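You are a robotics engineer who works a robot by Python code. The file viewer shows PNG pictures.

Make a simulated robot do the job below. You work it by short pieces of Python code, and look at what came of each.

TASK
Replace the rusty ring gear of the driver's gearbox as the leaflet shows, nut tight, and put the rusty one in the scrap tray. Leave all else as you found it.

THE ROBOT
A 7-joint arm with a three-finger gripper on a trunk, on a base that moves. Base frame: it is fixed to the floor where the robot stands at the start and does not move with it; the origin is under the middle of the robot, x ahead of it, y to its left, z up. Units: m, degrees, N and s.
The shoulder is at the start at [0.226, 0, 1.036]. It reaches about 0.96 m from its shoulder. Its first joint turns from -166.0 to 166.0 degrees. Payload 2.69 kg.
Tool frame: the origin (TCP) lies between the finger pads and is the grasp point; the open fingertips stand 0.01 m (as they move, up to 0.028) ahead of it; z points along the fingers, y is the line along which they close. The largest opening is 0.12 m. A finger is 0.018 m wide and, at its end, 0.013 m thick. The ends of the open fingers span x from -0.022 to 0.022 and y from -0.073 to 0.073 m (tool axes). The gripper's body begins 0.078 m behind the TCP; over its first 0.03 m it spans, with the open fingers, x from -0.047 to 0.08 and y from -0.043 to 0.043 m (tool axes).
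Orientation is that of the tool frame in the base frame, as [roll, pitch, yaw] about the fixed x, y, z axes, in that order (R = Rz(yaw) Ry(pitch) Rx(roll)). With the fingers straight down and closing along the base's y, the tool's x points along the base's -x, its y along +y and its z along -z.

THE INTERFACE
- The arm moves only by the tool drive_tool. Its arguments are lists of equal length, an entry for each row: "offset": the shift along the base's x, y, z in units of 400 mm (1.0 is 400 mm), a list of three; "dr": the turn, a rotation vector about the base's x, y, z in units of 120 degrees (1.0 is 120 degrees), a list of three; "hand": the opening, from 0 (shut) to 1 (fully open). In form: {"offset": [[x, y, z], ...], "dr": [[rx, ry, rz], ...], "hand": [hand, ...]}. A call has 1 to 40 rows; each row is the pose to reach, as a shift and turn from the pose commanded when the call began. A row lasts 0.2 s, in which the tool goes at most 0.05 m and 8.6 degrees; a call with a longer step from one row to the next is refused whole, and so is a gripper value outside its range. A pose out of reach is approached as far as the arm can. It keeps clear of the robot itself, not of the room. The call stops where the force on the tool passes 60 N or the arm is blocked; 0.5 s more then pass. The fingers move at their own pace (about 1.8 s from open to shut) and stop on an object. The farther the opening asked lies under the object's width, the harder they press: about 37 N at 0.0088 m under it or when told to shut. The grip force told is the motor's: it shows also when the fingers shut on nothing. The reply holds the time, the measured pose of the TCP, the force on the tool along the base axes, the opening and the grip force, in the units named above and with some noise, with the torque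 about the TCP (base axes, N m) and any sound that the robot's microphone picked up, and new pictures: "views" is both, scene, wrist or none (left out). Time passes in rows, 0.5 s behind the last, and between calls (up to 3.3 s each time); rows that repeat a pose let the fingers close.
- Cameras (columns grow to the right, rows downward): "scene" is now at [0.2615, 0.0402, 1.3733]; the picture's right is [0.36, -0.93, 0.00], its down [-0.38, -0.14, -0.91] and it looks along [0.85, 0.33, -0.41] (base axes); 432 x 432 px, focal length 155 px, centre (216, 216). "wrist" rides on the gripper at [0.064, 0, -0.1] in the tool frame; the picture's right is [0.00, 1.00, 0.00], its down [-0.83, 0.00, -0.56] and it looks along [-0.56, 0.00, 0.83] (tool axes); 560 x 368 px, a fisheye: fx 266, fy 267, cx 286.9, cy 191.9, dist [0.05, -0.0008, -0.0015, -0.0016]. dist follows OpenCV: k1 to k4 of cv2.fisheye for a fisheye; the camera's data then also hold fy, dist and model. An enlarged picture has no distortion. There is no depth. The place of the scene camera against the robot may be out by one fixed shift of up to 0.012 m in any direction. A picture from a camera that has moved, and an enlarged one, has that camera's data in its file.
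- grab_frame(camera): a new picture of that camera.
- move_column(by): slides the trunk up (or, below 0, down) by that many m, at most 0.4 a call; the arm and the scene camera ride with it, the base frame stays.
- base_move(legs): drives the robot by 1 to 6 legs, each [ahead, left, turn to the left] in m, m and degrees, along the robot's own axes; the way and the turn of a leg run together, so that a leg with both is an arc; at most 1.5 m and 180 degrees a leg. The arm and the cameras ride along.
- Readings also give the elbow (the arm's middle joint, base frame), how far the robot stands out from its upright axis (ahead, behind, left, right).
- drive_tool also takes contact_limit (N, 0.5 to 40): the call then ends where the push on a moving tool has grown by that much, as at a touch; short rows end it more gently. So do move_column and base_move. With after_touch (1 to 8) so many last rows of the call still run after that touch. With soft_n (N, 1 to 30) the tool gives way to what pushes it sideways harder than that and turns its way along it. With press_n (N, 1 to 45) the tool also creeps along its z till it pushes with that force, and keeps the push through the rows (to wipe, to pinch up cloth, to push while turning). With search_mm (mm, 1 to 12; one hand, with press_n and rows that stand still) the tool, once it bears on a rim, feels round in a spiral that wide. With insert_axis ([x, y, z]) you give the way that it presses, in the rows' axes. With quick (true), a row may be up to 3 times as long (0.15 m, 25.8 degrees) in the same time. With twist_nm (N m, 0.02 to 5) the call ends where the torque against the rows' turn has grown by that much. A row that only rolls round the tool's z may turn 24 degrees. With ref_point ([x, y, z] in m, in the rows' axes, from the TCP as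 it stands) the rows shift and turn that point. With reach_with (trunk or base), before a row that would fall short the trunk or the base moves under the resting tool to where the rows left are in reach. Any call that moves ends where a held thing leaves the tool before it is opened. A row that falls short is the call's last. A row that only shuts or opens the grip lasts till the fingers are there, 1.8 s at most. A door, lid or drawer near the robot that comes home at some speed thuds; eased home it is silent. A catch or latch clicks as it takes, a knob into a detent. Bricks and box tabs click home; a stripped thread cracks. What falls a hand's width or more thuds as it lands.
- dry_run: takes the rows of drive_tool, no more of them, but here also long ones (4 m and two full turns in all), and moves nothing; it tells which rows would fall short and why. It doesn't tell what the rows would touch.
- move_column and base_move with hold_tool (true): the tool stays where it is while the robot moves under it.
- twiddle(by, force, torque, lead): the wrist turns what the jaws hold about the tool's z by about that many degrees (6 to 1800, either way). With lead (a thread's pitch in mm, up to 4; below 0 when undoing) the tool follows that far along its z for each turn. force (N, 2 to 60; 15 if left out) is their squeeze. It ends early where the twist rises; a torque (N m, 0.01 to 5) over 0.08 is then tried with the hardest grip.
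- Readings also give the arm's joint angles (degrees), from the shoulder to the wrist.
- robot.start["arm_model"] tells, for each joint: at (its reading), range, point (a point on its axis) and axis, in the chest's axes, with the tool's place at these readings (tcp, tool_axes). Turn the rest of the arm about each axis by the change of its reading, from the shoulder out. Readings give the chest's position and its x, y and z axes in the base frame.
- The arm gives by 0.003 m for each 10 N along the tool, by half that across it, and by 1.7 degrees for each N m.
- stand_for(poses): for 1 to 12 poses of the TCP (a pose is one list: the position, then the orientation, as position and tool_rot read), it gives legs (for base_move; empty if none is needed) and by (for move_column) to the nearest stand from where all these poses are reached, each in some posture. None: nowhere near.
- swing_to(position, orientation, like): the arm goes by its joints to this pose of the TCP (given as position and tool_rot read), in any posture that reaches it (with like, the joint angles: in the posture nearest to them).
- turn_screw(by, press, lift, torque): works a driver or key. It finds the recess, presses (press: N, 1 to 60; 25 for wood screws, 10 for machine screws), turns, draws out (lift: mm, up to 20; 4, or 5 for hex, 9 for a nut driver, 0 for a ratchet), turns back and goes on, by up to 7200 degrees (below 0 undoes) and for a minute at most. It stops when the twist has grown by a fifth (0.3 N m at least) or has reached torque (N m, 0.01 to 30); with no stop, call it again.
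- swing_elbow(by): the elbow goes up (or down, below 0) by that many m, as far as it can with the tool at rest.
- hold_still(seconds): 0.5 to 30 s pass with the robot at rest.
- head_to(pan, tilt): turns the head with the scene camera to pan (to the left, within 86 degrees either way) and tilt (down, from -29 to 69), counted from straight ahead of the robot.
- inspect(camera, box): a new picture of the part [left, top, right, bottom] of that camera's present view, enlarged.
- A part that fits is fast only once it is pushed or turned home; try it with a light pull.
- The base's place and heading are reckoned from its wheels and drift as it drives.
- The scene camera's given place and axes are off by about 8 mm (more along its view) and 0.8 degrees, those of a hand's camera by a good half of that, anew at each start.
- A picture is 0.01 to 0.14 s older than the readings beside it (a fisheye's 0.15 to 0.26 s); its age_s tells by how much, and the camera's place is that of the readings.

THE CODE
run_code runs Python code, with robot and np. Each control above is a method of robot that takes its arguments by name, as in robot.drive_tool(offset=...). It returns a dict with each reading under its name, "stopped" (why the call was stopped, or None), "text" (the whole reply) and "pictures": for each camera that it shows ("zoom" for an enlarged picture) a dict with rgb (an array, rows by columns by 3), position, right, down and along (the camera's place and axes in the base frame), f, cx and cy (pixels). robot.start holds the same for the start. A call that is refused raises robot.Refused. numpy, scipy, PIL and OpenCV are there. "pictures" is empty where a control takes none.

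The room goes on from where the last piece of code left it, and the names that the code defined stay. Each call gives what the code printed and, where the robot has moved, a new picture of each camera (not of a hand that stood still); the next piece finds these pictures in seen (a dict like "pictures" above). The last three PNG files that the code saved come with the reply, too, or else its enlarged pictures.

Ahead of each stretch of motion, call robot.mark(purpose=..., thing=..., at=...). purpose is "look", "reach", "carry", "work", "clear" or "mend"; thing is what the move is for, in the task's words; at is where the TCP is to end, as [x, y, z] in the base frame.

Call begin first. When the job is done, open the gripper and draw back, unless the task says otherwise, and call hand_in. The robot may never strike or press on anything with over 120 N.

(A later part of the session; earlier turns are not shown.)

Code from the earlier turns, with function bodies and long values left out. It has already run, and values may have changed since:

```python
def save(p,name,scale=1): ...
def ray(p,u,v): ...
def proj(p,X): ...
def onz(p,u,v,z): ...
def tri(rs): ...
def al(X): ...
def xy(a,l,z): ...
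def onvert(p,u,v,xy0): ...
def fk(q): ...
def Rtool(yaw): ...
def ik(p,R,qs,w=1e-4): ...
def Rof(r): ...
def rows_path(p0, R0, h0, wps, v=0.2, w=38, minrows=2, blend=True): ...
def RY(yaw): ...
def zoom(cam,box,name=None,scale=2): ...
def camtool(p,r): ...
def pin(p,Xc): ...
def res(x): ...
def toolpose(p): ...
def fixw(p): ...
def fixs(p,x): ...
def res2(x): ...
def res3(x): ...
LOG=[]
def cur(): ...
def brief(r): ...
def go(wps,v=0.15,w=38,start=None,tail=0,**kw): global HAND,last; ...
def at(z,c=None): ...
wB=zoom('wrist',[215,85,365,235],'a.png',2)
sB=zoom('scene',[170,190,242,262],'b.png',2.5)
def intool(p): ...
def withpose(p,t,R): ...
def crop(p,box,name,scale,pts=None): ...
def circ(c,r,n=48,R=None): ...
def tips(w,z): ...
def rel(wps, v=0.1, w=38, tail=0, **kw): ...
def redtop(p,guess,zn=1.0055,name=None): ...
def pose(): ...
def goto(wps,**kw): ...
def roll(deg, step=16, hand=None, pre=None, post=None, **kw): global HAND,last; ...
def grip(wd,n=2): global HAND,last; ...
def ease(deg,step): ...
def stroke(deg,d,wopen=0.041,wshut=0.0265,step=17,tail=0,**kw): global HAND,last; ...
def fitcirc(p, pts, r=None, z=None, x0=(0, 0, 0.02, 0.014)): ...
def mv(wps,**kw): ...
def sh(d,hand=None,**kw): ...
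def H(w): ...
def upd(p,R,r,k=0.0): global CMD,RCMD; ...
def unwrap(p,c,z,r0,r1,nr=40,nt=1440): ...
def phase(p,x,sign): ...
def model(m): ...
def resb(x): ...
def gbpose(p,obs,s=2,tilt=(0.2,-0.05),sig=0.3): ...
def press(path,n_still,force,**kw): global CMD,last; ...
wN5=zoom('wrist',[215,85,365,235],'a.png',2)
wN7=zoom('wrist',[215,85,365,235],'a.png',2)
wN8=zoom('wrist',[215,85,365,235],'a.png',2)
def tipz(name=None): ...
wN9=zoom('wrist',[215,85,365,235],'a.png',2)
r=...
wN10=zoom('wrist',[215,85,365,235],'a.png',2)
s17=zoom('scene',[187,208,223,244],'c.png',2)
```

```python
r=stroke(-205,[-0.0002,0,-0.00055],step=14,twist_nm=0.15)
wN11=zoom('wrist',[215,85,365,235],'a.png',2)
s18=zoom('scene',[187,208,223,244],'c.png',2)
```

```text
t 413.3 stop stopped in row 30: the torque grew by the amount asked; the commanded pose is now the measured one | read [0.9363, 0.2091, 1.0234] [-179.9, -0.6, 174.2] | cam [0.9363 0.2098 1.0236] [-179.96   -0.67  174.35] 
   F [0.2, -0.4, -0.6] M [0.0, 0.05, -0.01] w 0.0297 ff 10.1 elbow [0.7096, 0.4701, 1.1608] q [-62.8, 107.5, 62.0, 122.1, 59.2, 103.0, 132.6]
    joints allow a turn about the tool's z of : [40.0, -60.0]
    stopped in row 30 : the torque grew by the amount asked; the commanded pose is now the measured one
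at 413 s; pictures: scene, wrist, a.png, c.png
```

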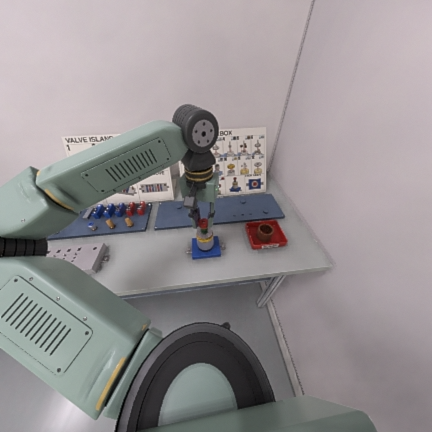

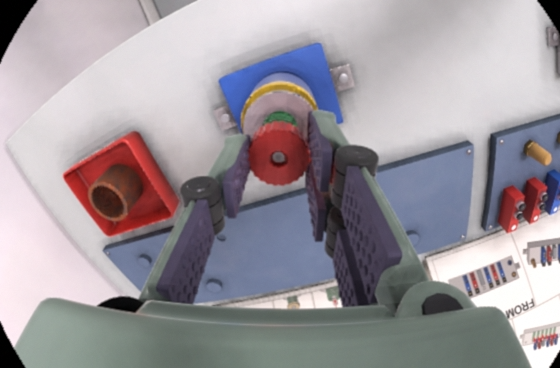

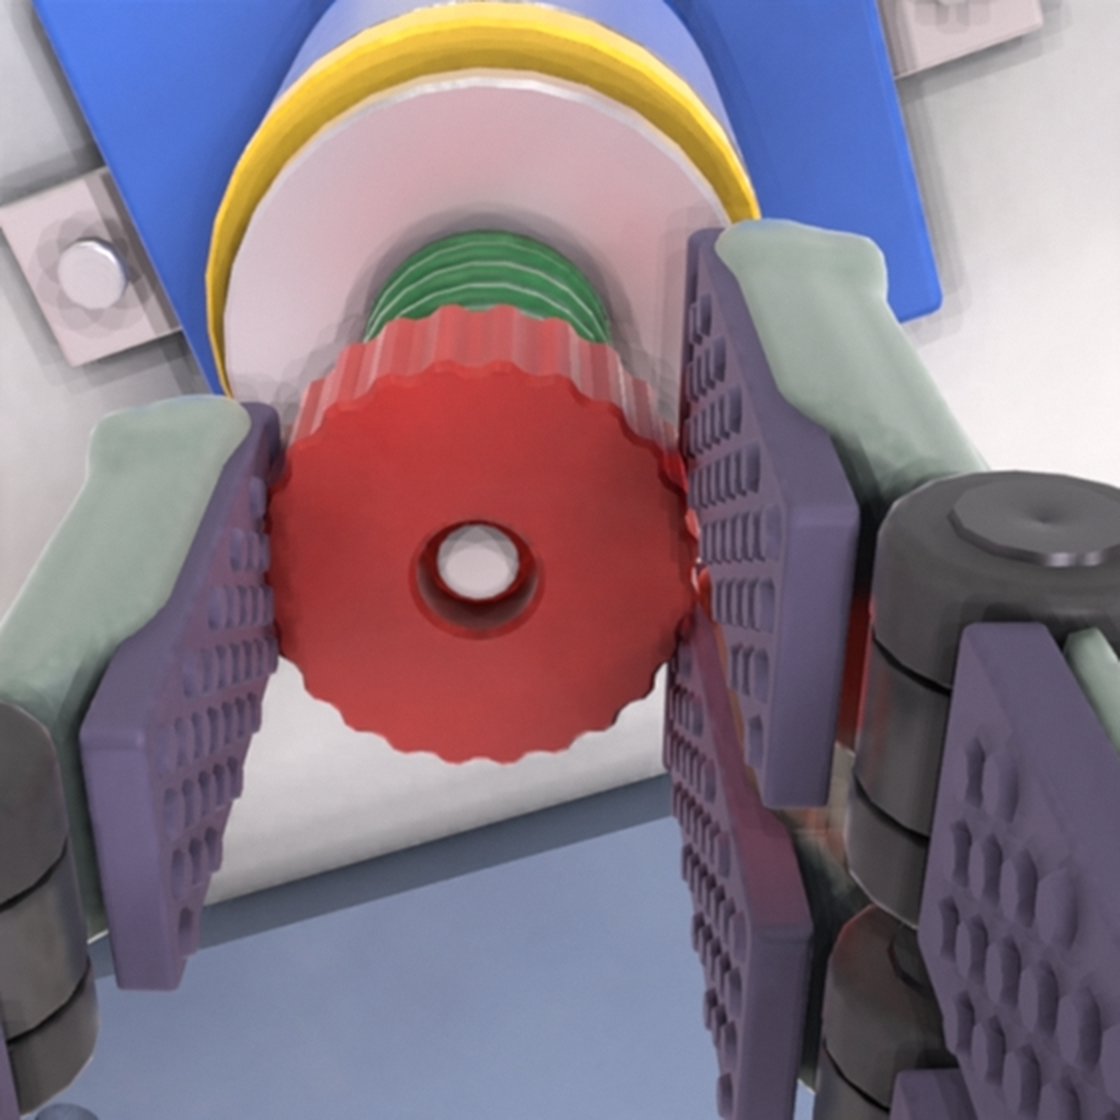

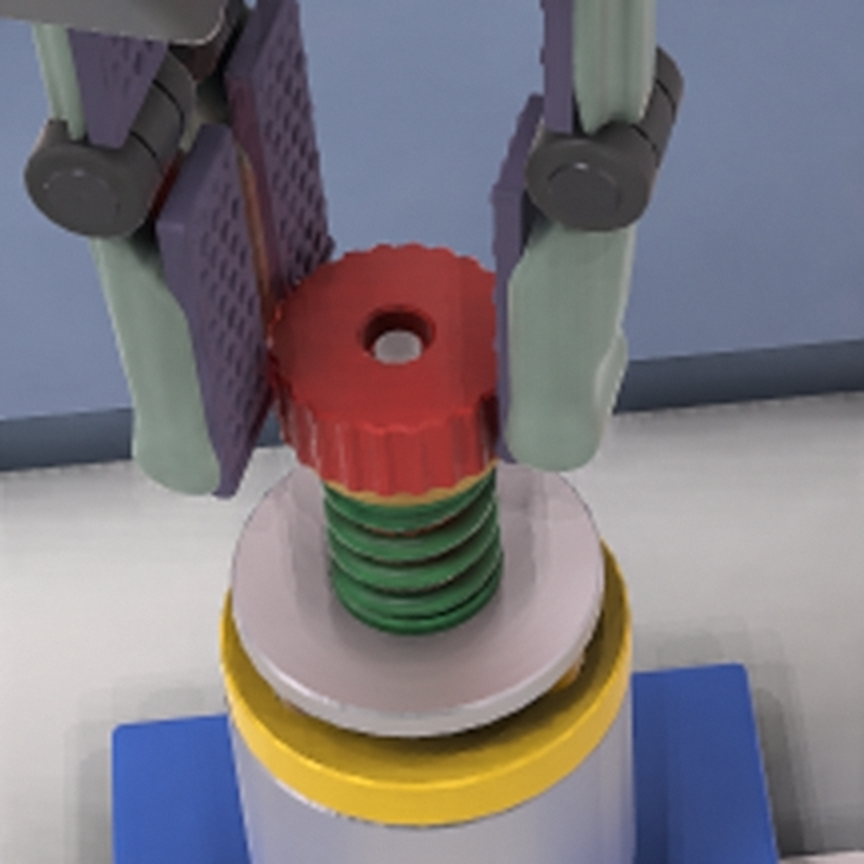

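```python
HAND=0.0205/0.12
angs=[0]+list(-1.5*np.arange(1,21))
last=robot.drive_tool(offset=[[0,0,0]]*len(angs),dr=[[0,0,a/120] for a in angs],hand=[HAND]*len(angs),twist_nm=0.45); brief(last)
wN12=zoom('wrist',[215,85,365,235],'a.png',2)
s19=zoom('scene',[187,208,223,244],'c.png',2)
```

```text
t 417.9 stop None | read [0.9365, 0.2093, 1.0233] [-180.0, -0.8, 144.8] | cam [0.9346 0.2089 1.0237] [-179.94   -0.83  145.02] 
   F [-2.1, 0.3, -2.1] M [-0.07, -0.02, 0.23] w 0.0297 ff 34.9 elbow [0.7149, 0.4689, 1.1484] q [-61.1, 105.1, 60.7, 122.0, 60.4, 105.9, 160.3]
    joints allow a turn about the tool's z of : [10.0, -80.0]
at 418 s; pictures: scene, wrist, a.png, c.png
```

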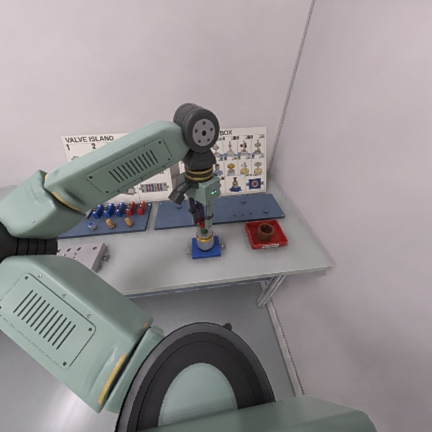

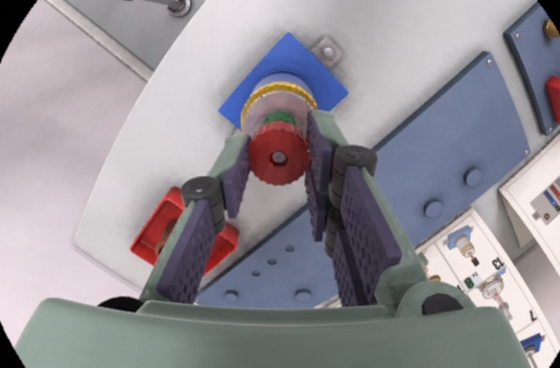

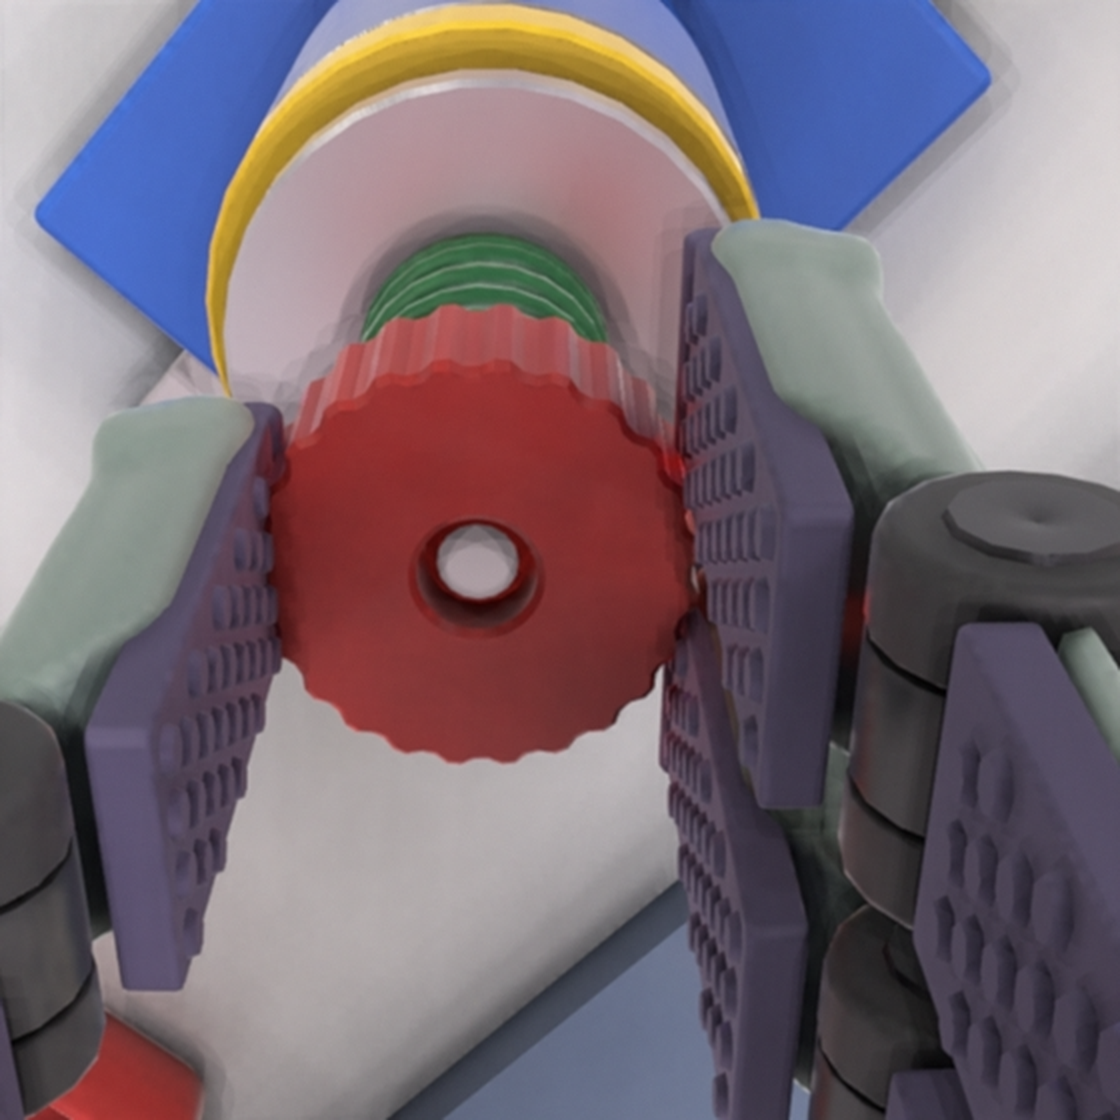

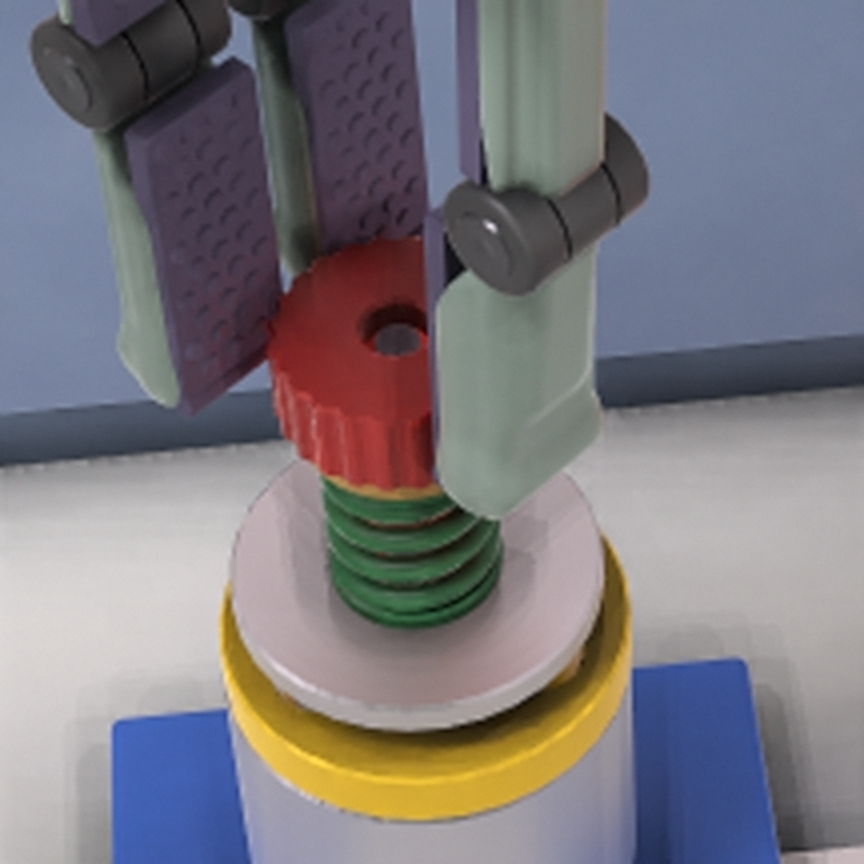

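```python
ho=0.041/0.12
back=110
rows=[(0,ho),(6,ho)]+[(6+a,ho) for a in ease(back-6,20)]
last=robot.drive_tool(offset=[[0,0,0]]*len(rows),dr=[[0,0,a/120] for a,h in rows],hand=[h for a,h in rows]); brief(last)
HAND=0.0205/0.12
angs=[0]+list(-3.0*np.arange(1,21))
last=robot.drive_tool(offset=[[0,0,0]]*len(angs),dr=[[0,0,a/120] for a in angs],hand=[HAND]*len(angs),twist_nm=0.5); brief(last)
wN13=zoom('wrist',[215,85,365,235],'a.png',2)
s20=zoom('scene',[187,208,223,244],'c.png',2)
```

```text
t 420.4 stop None | read [0.9351, 0.2105, 1.0253] [180.0, -0.6, -105.7] | cam [0.9347 0.2087 1.0261] [-179.96   -0.76 -105.49] 
   F [-0.3, 1.0, -0.1] M [0.0, -0.01, 0.02] w 0.041 ff 0.0 elbow [0.6825, 0.4597, 1.199] q [-66.8, 114.2, 64.5, 122.0, 55.5, 96.3, 56.8]
    joints allow a turn about the tool's z of : [120.0, -30.0]
t 426.0 stop None | read [0.9349, 0.2096, 1.0255] [-179.8, -0.7, -165.3] | cam [0.9331 0.2095 1.0253] [-179.81   -0.97 -164.99] 
   F [-2.6, -2.8, 0.9] M [0.05, -0.02, 0.22] w 0.0296 ff 36.5 elbow [0.6996, 0.4695, 1.1707] q [-63.5, 108.5, 62.2, 122.0, 58.2, 102.1, 112.7]
    joints allow a turn about the tool's z of : [60.0, -60.0]
at 426 s; pictures: scene, wrist, a.png, c.png
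```

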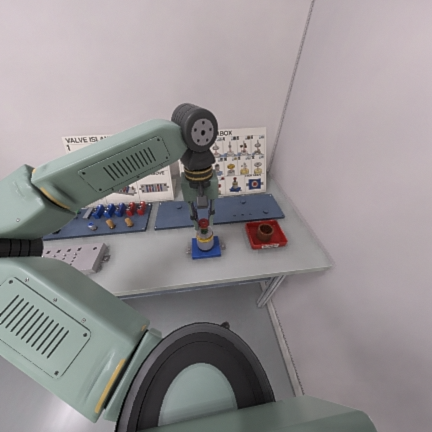

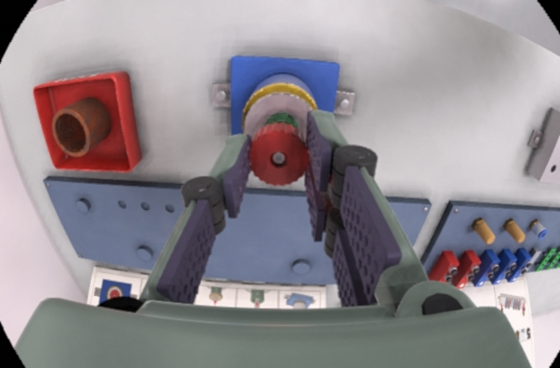

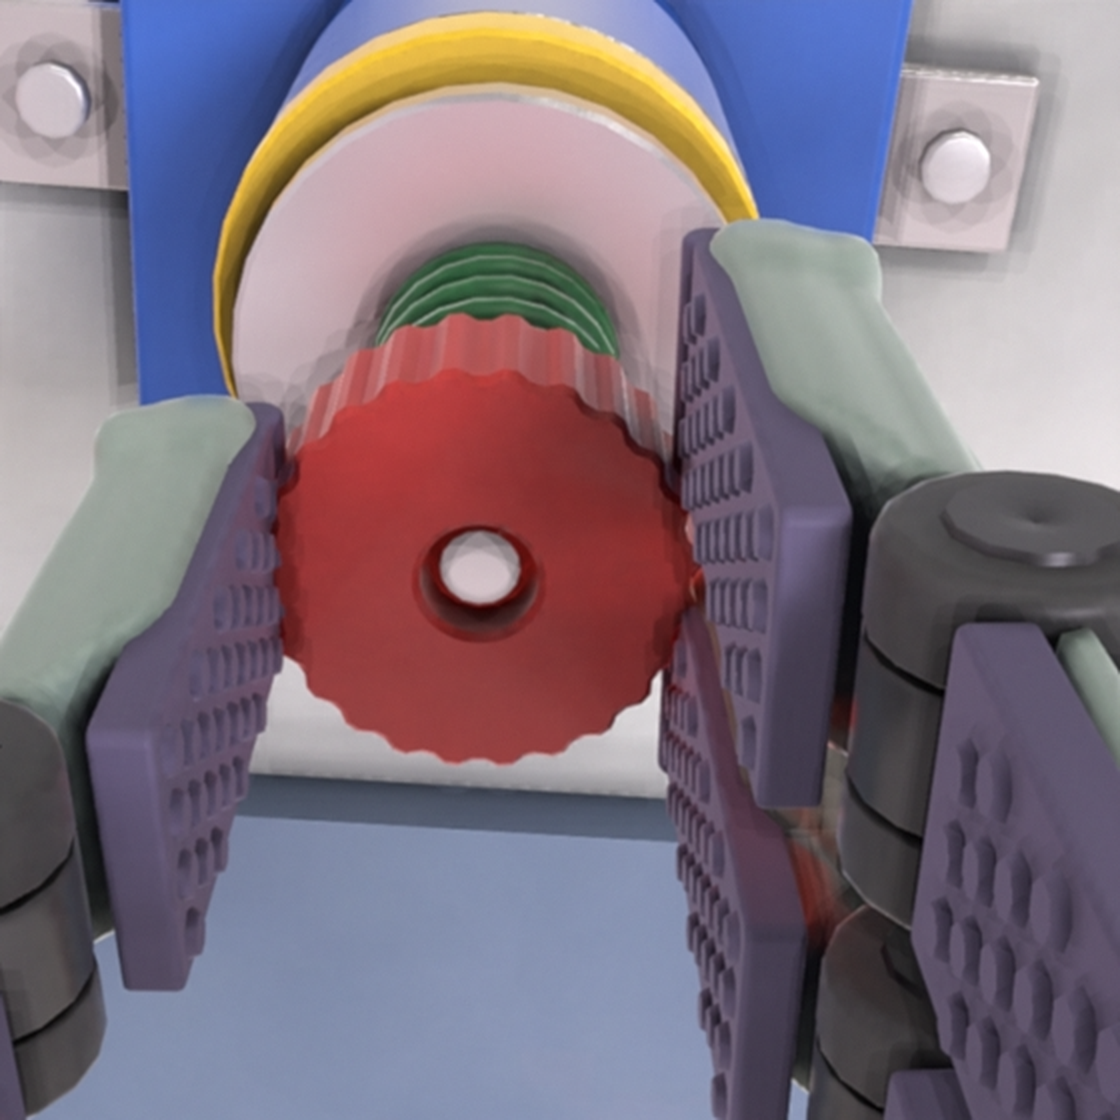

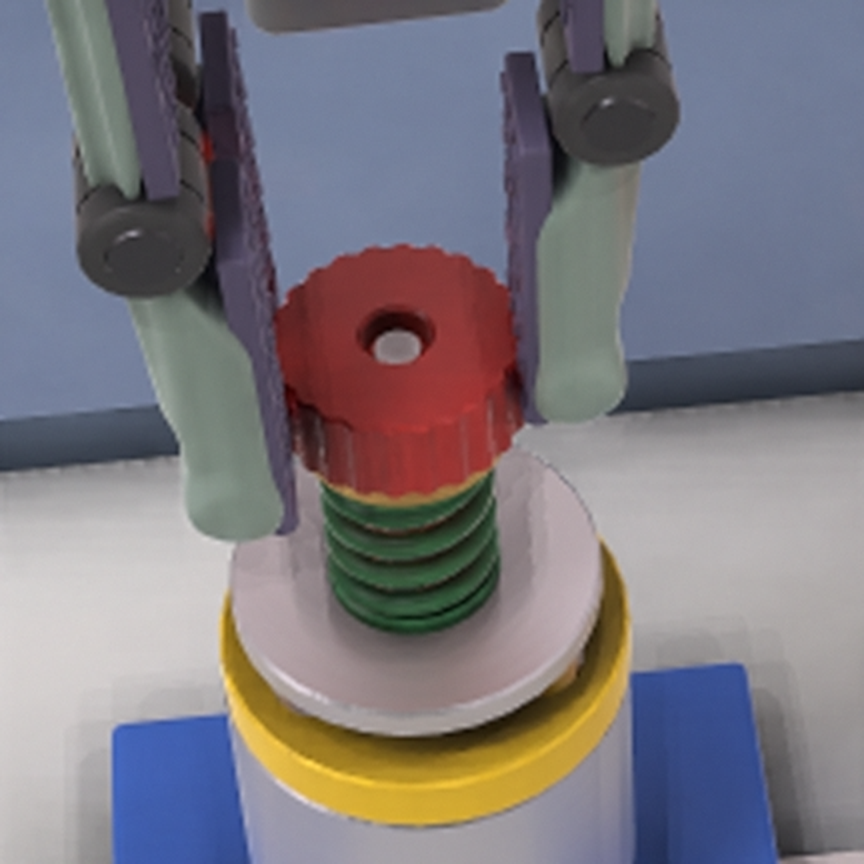

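```python
from PIL import Image
import cv2
from scipy import ndimage as ndi
def phase(p,zt,c):
    # knurl phase (deg, tool frame) from the near rim of the nut's top face
    q=intool(p); im=p['rgb'].astype(float); red=(im[...,0]-(im[...,1]+im[...,2])/2)/(im.sum(2)/3+1)
    ang=np.radians(np.arange(180-45,180+45,0.25)); rs=np.linspace(0.0135,0.0185,101); prof=[]
    for a in ang:
        P=np.c_[c[0]+rs*np.cos(a),c[1]+rs*np.sin(a),np.full(len(rs),zt)]
        d=P-q['position']; u=q['cx']+q['f']*(d@q['right'])/(d@q['along']); v=q['cy']+q['f']*(d@q['down'])/(d@q['along'])
        s=ndi.map_coordinates(red,[v,u],order=1); s=np.clip(s/np.median(s[:10]),0,1); prof.append(rs[0]+s.sum()*(rs[1]-rs[0]))
    prof=np.array(prof); prof-=np.polyval(np.polyfit(ang,prof,2),ang)
    out={}
    for n in (22,23,24,25,26):
        z=np.mean(prof*np.exp(1j*n*(ang-np.pi))); out[n]=(round(abs(z)*1e6),round(np.degrees(np.angle(z))/n,2))
    return out
for nm,p,hc,zt in (('wN5',wN5,(476,571),0.0172),('wN7',wN7,(476,571),0.0172),('wN8',wN8,(476,571),0.0172),('wN9',wN9,(477,581),0.0172),('wN10',wN10,(488,577),0.0175),('wN11',wN11,(478,578),0.018),('wN12',wN12,(477,577),0.018),('wN13',wN13,(478,583),0.020),('wB',wB,(482,557),0.0195)):
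    c=onz(intool(p),hc[0]/2,hc[1]/2,zt); print(nm,c,phase(p,zt,c))
wH4=zoom('wrist',[259,137,299,177],'a.png',2)
ims=[cv2.resize(s['rgb'],None,fx=1.5,fy=1.5,interpolation=cv2.INTER_CUBIC)[160:640,150:500] for s in (s17,s18,s19,s20)]
Image.fromarray(np.hstack(ims)).save('b.png')
ims=[cv2.resize(s['rgb'][245:330,197:282],None,fx=5,fy=5,interpolation=cv2.INTER_CUBIC) for s in (wB,wN10,wN11,wN12,wN13,wN9)]
Image.fromarray(np.vstack([np.hstack(ims[:3]),np.hstack(ims[3:])])).save('c.png')
```

```text
wN5 [ 0.0007 -0.0001  0.0172] {22: (106, np.float64(-7.77)), 23: (143, np.float64(-7.46)), 24: (155, np.float64(-7.16)), 25: (136, np.float64(-6.87)), 26: (93, np.float64(-6.59))}
wN7 [ 0.0007 -0.0001  0.0172] {22: (107, np.float64(-7.74)), 23: (145, np.float64(-7.44)), 24: (156, np.float64(-7.14)), 25: (138, np.float64(-6.87)), 26: (95, np.float64(-6.62))}
wN8 [ 0.0007 -0.0001  0.0172] {22: (107, np.float64(-7.67)), 23: (146, np.float64(-7.36)), 24: (160, np.float64(-7.07)), 25: (143, np.float64(-6.79)), 26: (100, np.float64(-6.52))}
wN9 [-0.0001 -0.      0.0172] {22: (111, np.float64(-7.89)), 23: (147, np.float64(-7.58)), 24: (156, np.float64(-7.28)), 25: (135, np.float64(-6.99)), 26: (90, np.float64(-6.69))}
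wN10 [0.0001 0.0008 0.0175] {22: (117, np.float64(1.17)), 23: (150, np.float64(1.1)), 24: (157, np.float64(1.03)), 25: (133, np.float64(0.96)), 26: (85, np.float64(0.9))}
wN11 [-0.0003  0.      0.018 ] {22: (114, np.float64(-7.78)), 23: (150, np.float64(-7.48)), 24: (158, np.float64(-7.19)), 25: (136, np.float64(-6.91)), 26: (90, np.float64(-6.66))}
wN12 [-0.0002 -0.      0.018 ] {22: (108, np.float64(8.08)), 23: (145, np.float64(7.73)), 24: (156, np.float64(7.42)), 25: (137, np.float64(7.15)), 26: (93, np.float64(6.92))}
wN13 [-0.0017 -0.      0.02  ] {22: (118, np.float64(-7.12)), 23: (153, np.float64(-6.81)), 24: (160, np.float64(-6.55)), 25: (136, np.float64(-6.3)), 26: (90, np.float64(-6.07))}
wB [0.0007 0.0003 0.0195] {22: (113, np.float64(0.83)), 23: (147, np.float64(0.77)), 24: (154, np.float64(0.7)), 25: (131, np.float64(0.63)), 26: (85, np.float64(0.56))}
at 426 s; pictures: a.png, b.png, c.png
```

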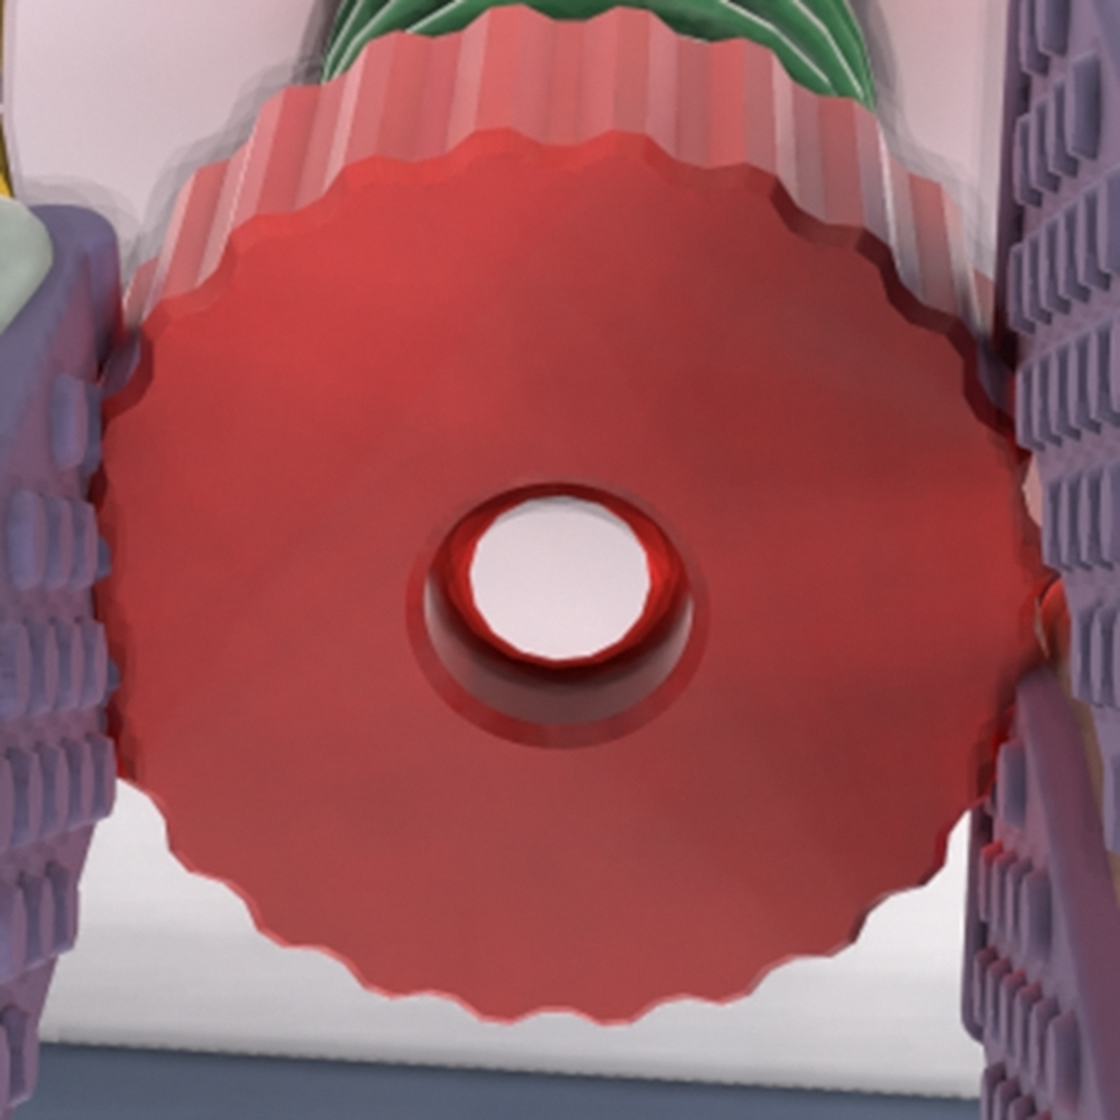

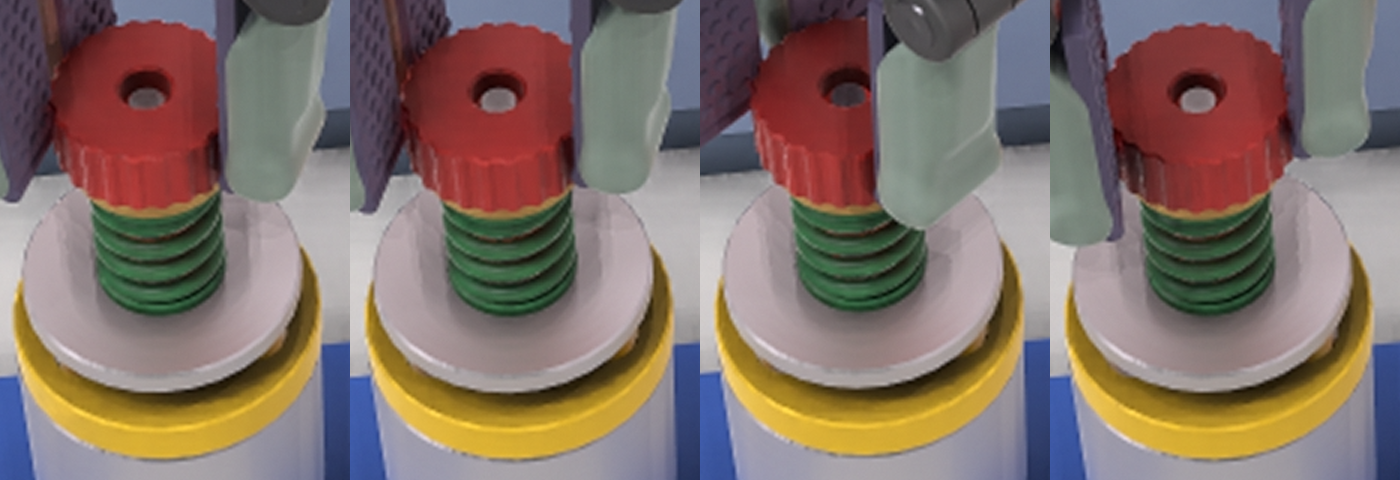

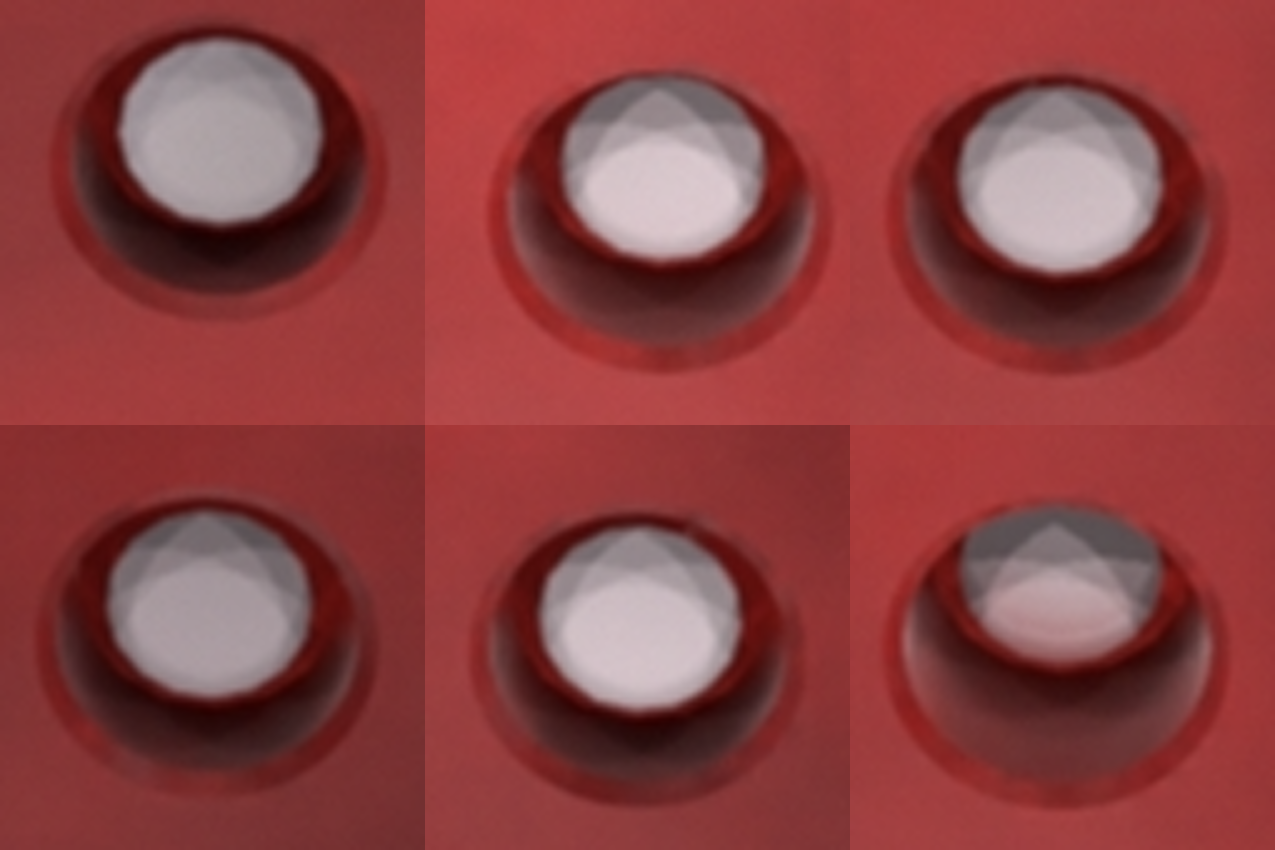

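```python
print(last['text'])
def edge_pts(im,c,r0,r1,angs,asp,sign):
    pts=[]
    for a in angs:
        rs=np.arange(r0,r1,0.1); u=c[0]+rs*np.cos(a); v=c[1]+asp*rs*np.sin(a)
        s=ndi.map_coordinates(im,[v,u],order=3); g=sign*np.gradient(ndi.gaussian_filter1d(s,4)); k=np.argmax(g)
        pts.append((u[k],v[k]))
    return np.array(pts)
def rim(p,zt,c):
    q=intool(p); im=p['rgb'].astype(float); red=(im[...,0]-(im[...,1]+im[...,2])/2)/(im.sum(2)/3+1)
    ang=np.radians(np.arange(180-45,180+45,0.25)); rs=np.linspace(0.0135,0.0185,101); prof=[]
    for a in ang:
        P=np.c_[c[0]+rs*np.cos(a),c[1]+rs*np.sin(a),np.full(len(rs),zt)]
        d=P-q['position']; u=q['cx']+q['f']*(d@q['right'])/(d@q['along']); v=q['cy']+q['f']*(d@q['down'])/(d@q['along'])
        s=ndi.map_coordinates(red,[v,u],order=1); s=np.clip(s/np.median(s[:10]),0,1); prof.append(rs[0]+s.sum()*(rs[1]-rs[0]))
    return np.mean(prof)
for nm,p,tc,hc in (('wB',wB,(482,542),(482,557)),('wN10',wN10,(489,557),(488,577)),('wN11',wN11,(478,562),(478,578)),('wN12',wN12,(477,562),(477,577)),('wN13',wN13,(479,567),(478,583))):
    q=intool(p); im=p['rgb'].astype(float); g=im[...,1]+im[...,2]
    T=edge_pts(g,np.array(tc)/2,15,24,np.radians(np.arange(-20,200,5)),0.92,-1)
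    ct,et=fitcirc(q,T,r=0.003,x0=(0,0,0.021,0.003))
    zt=ct[2]
    # rim radius on the near side, measured about the axis through the tip, for an assumed nut top 2.5 mm above the tip
    tz=ct[2]
    out=[]
    for zfix in (tz,):
        ct2,_=fitcirc(q,T,z=zfix,x0=(0,0,zfix,0.003)); out.append(rim(p,zfix-0.0025,ct2))
    print(nm,'tip',np.round(ct*1000,2),'err',round(et,2),'rim',np.round(np.array(out)*1000,3))
```

```text
clock: 426.0
position: [0.9349, 0.2096, 1.0255]
tool_rot: [-179.8, -0.7, -165.3]
ft_force: [-2.6, -2.8, 0.9]
moment: [0.05, -0.02, 0.22]
width: 0.0296
finger_force: 36.5
joint angles: [-63.5, 108.5, 62.2, 122.0, 58.2, 102.1, 112.7]
elbow: [0.6996, 0.4695, 1.1707]
joints allow a turn about the tool's z of: [60.0, -60.0]
trunk travel left (down, up): [-0.616, -0.003]
robot x, y, heading: [0.3809, 0.0904, 13.6]
stands out: [0.619, 0.306, 0.352, 0.306]
chest position: [0.5011, 0.1227, 1.039]
chest axes: [[0.9702, 0.2423, 0.0003], [-0.2423, 0.9702, 0.0002], [-0.0003, -0.0003, 1.0]]
head pan, tilt: [-7.9, 44.9]
wB tip [-0.15  0.13 23.78  3.  ] err 0.05 rim [15.596]
wN10 tip [-0.57  0.68 22.18  3.  ] err 0.05 rim [16.144]
wN11 tip [-0.8  -0.15 21.8   3.  ] err 0.03 rim [15.79]
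wN12 tip [-0.78 -0.17 21.79  3.  ] err 0.04 rim [15.847]
wN13 tip [-2.08 -0.06 23.49  3.  ] err 0.05 rim [15.673]
at 426 s; pictures: none, as the robot has not moved
```

```python
tiles=[]
for nm,p,tc,hc,zt in (('wB',wB,(482,542),(482,557),0.0222),('wN10',wN10,(489,557),(488,577),0.0215),('wN11',wN11,(478,562),(478,578),0.0212),('wN12',wN12,(477,562),(477,577),0.0212),('wN13',wN13,(479,567),(478,583),0.023)):
    q=intool(p); im=p['rgb'].astype(float); g=im[...,1]+im[...,2]
    T=edge_pts(g,np.array(tc)/2,15,24,np.radians(np.arange(-10,190,5)),0.92,-1)
    ct,et=fitcirc(q,T,z=zt,x0=(0,0,zt,0.003))
    rch=im[...,0]-0.5*g
    B=edge_pts(rch,np.array(hc)/2+[0,0.5],25,31,np.radians(np.arange(25,156,5)),0.9,1)
    B2=edge_pts(im[...,0],np.array(hc)/2+[0,0.5],26.5,33,np.radians(np.r_[np.arange(200,245,4),np.arange(296,341,4)]),0.9,1)
    zb=zt-0.002
    cb,eb=fitcirc(q,B,z=zb,r=0.00425,x0=(0,0,zb,0.00425))
    cb2,eb2=fitcirc(q,np.vstack([B,B2]),z=zb,x0=(0,0,zb,0.00425))
    f=lambda c: 2+(ct[0]-c[0])*1000/((0.064-ct[0])/(0.1+zt))
    print(nm,'tip',np.round(ct*1000,2),'bore',np.round(cb*1000,2),round(eb,2),'depth',round(f(cb),2),'| both',np.round(cb2*1000,2),round(eb2,2),'depth',round(f(cb2),2))
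    t=cv2.resize(p['rgb'][245:330,197:282],None,fx=5,fy=5,interpolation=cv2.INTER_CUBIC)
    for u,v in np.vstack([T,B,B2]): cv2.circle(t,(int((u-197+0.5)*5),int((v-245+0.5)*5)),1,(0,255,0),-1)
    tiles.append(t)
tiles.append(tiles[-1]*0)
Image.fromarray(np.vstack([np.hstack(tiles[:3]),np.hstack(tiles[3:])])).save('c.png')
```

```text
wB tip [ 0.6   0.18 22.2   2.96] bore [ 0.51  0.17 20.2   4.25] 0.04 depth 2.16 | both [ 0.56  0.19 20.2   4.29] 0.04 depth 2.07
wN10 tip [-0.25  0.7  21.5   2.97] bore [-0.84  0.68 19.5   4.25] 0.08 depth 3.12 | both [-0.69  0.69 19.5   4.39] 0.07 depth 2.83
wN11 tip [-0.51 -0.13 21.2   2.98] bore [-0.74 -0.14 19.2   4.25] 0.08 depth 2.43 | both [-0.62 -0.11 19.2   4.35] 0.09 depth 2.21
wN12 tip [-0.5  -0.15 21.2   2.98] bore [-0.7  -0.15 19.2   4.25] 0.09 depth 2.37 | both [-0.56 -0.13 19.2   4.37] 0.08 depth 2.12
wN13 tip [-1.85 -0.05 23.    2.98] bore [-1.98 -0.04 21.    4.25] 0.11 depth 2.24 | both [-1.84 -0.04 21.    4.36] 0.1 depth 1.99
at 426 s; pictures: c.png
```

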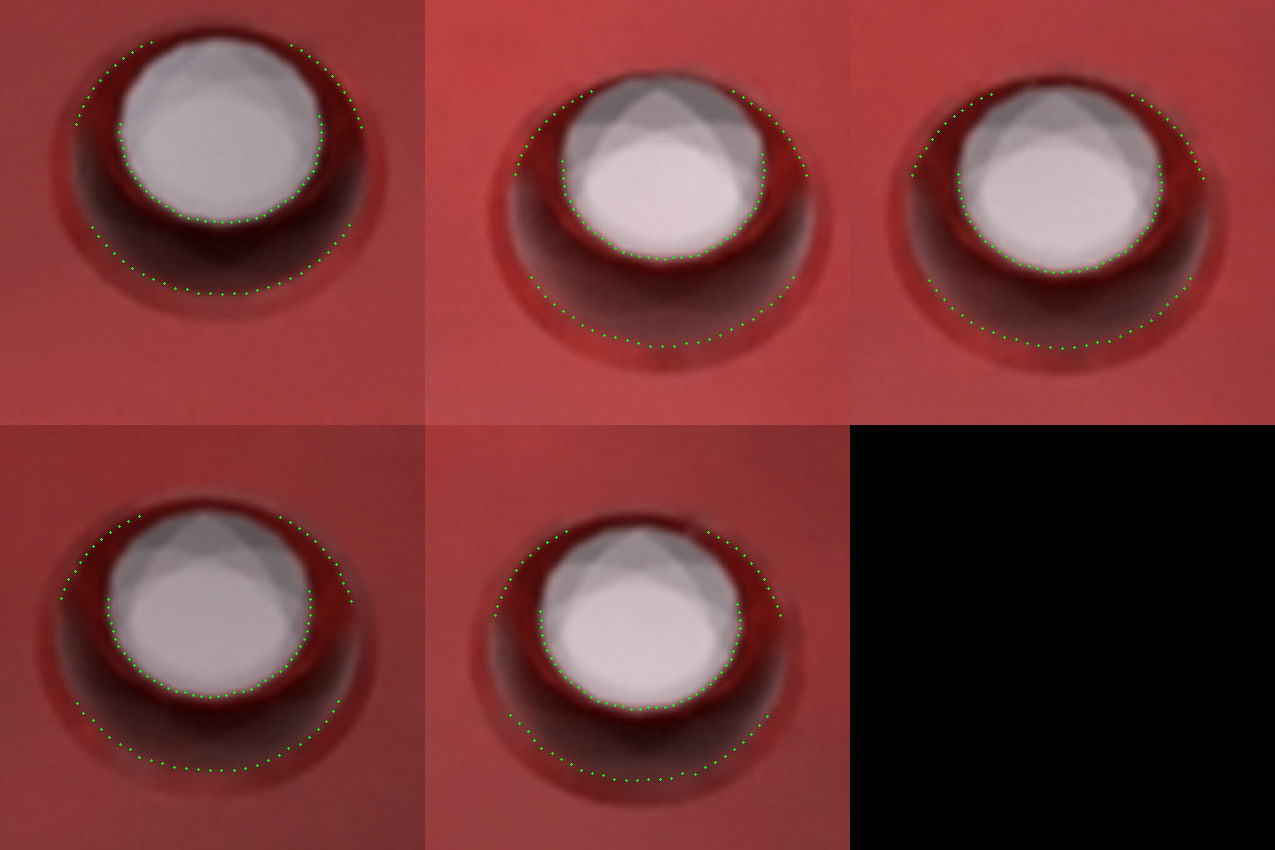

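```python
def nutphase(name=None):
    p=zoom('wrist',[215,85,365,235],name,2); q=intool(p); im=p['rgb'].astype(float); g=im[...,1]+im[...,2]
    T=edge_pts(g,np.array((479,567))/2,14,25,np.radians(np.arange(-10,190,5)),0.92,-1)
    ct,et=fitcirc(q,T,z=0.023,x0=(0,0,0.023,0.003))
    B=edge_pts(im[...,0]-0.5*g,np.array((478,583))/2+[0,0.5],24,32,np.radians(np.arange(25,156,5)),0.9,1)
    cb,eb=fitcirc(q,B,z=0.021,r=0.00425,x0=(0,0,0.021,0.00425))
    return p,phase(p,0.0205,ct)[24], round(2+(ct[0]-cb[0])*1000/((0.064-ct[0])/0.123),2)
print(nutphase()[1:])
for k in range(2):
    angs=list(-2.0*np.arange(1,6))
    last=robot.drive_tool(offset=[[0,0,0]]*len(angs),dr=[[0,0,a/120] for a in angs],hand=[HAND]*len(angs),twist_nm=0.25); brief(last)
    p,ph,dp=nutphase('a.png'); print('phase',ph,'depth',dp)
    if last['stopped'] or last['moment'][2]>0.38: break
```

```text
((163, np.float64(-6.5)), np.float64(2.24))
t 427.4 stop None | read [0.9349, 0.2099, 1.0255] [-179.8, -1.0, -175.3] | cam [0.9331 0.2101 1.026 ] [-179.82   -1.01 -175.04] 
   F [-5.7, -0.6, 0.4] M [-0.02, 0.17, 0.26] w 0.0296 ff 36.1 elbow [0.7102, 0.4719, 1.158] q [-62.2, 106.5, 61.3, 121.9, 59.2, 104.2, 121.4]
    joints allow a turn about the tool's z of : [50.0, -70.0]
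phase (159, np.float64(-6.64)) depth 2.18
t 428.6 stop None | read [0.9346, 0.2098, 1.0258] [-179.9, -0.9, 174.9] | cam [0.9332 0.2091 1.0247] [-179.78   -1.06  175.23] 
   F [-5.3, 0.7, 0.3] M [-0.06, 0.12, 0.37] w 0.0296 ff 36.4 elbow [0.7067, 0.4664, 1.164] q [-62.8, 107.8, 62.0, 121.8, 58.6, 103.1, 132.0]
    joints allow a turn about the tool's z of : [40.0, -60.0]
phase (158, np.float64(-6.72)) depth 2.19
at 429 s; pictures: scene, wrist, a.png
```

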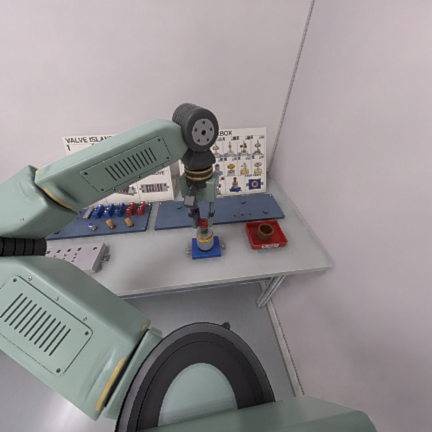

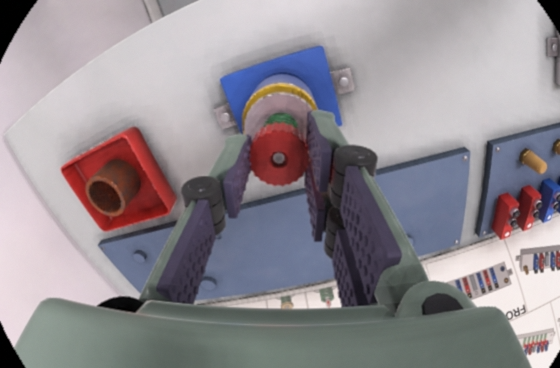

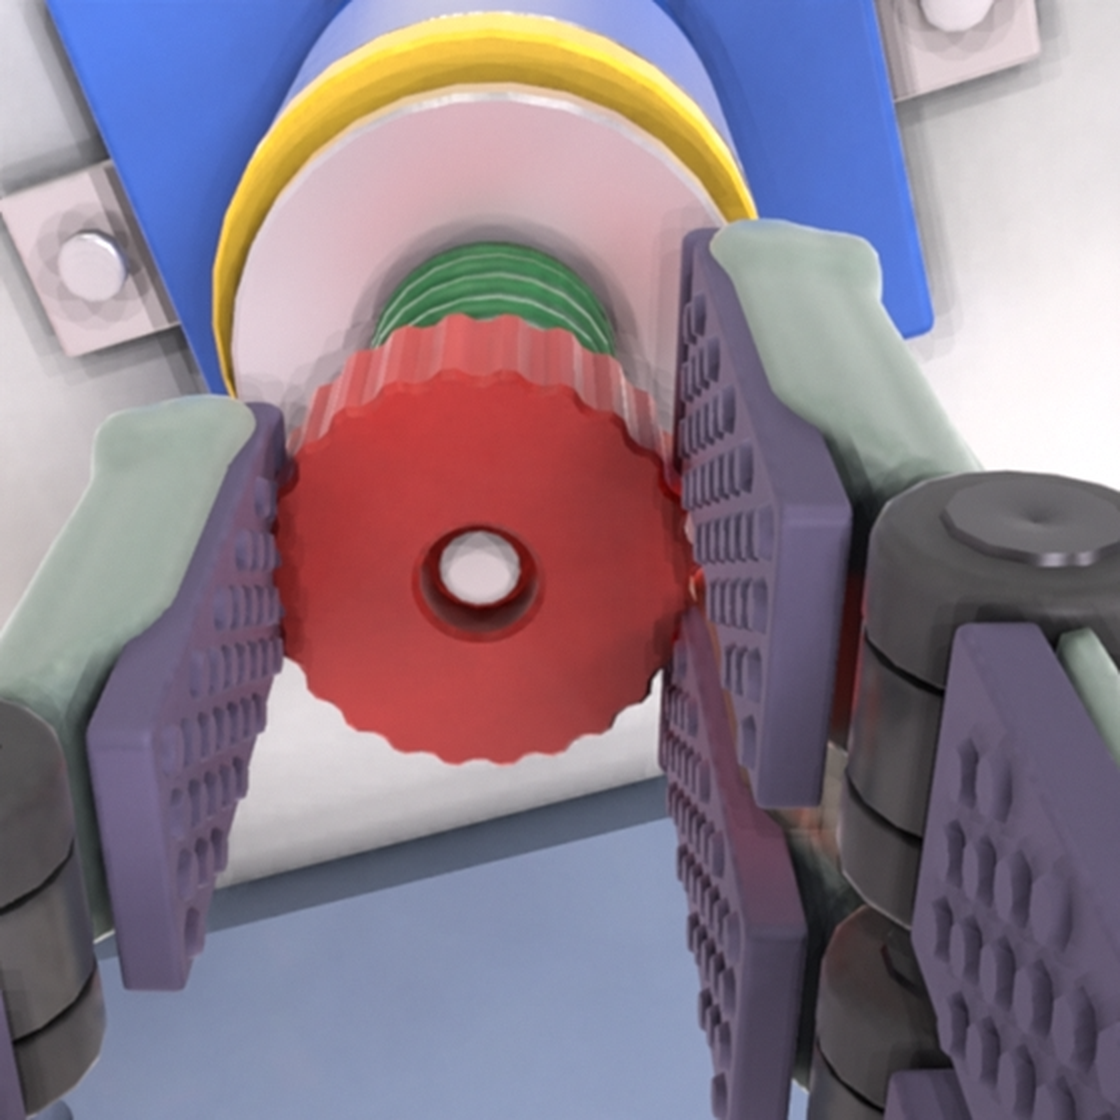

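```python
for k in range(2):
    angs=list(-1.5*np.arange(1,7))
    last=robot.drive_tool(offset=[[0,0,0]]*len(angs),dr=[[0,0,a/120] for a in angs],hand=[HAND]*len(angs),twist_nm=0.22); brief(last)
    p,ph,dp=nutphase('a.png'); print('phase',ph,'depth',dp)
    if last['stopped'] or last['moment'][2]>0.48: break
```

```text
t 430.1 stop None | read [0.9347, 0.21, 1.0258] [-179.9, -0.9, 165.9] | cam [0.9327 0.2096 1.0251] [-179.89   -1.02  166.2 ] 
   F [-4.8, 1.8, -0.1] M [-0.08, 0.19, 0.38] w 0.0296 ff 36.5 elbow [0.7133, 0.4714, 1.1551] q [-61.7, 106.0, 61.1, 121.9, 59.6, 105.0, 139.8]
    joints allow a turn about the tool's z of : [30.0, -70.0]
phase (158, np.float64(-6.88)) depth 2.16
t 431.4 stop None | read [0.9347, 0.2103, 1.0257] [180.0, -0.7, 157.2] | cam [0.9335 0.2097 1.0256] [-179.89   -0.82  157.63] 
   F [-3.6, 1.7, -0.5] M [-0.08, 0.13, 0.37] w 0.0296 ff 36.8 elbow [0.7202, 0.4693, 1.1451] q [-60.8, 104.3, 60.2, 122.1, 60.6, 106.7, 147.3]
    joints allow a turn about the tool's z of : [20.0, -80.0]
phase (158, np.float64(-6.97)) depth 2.12
at 431 s; pictures: scene, wrist, a.png
```

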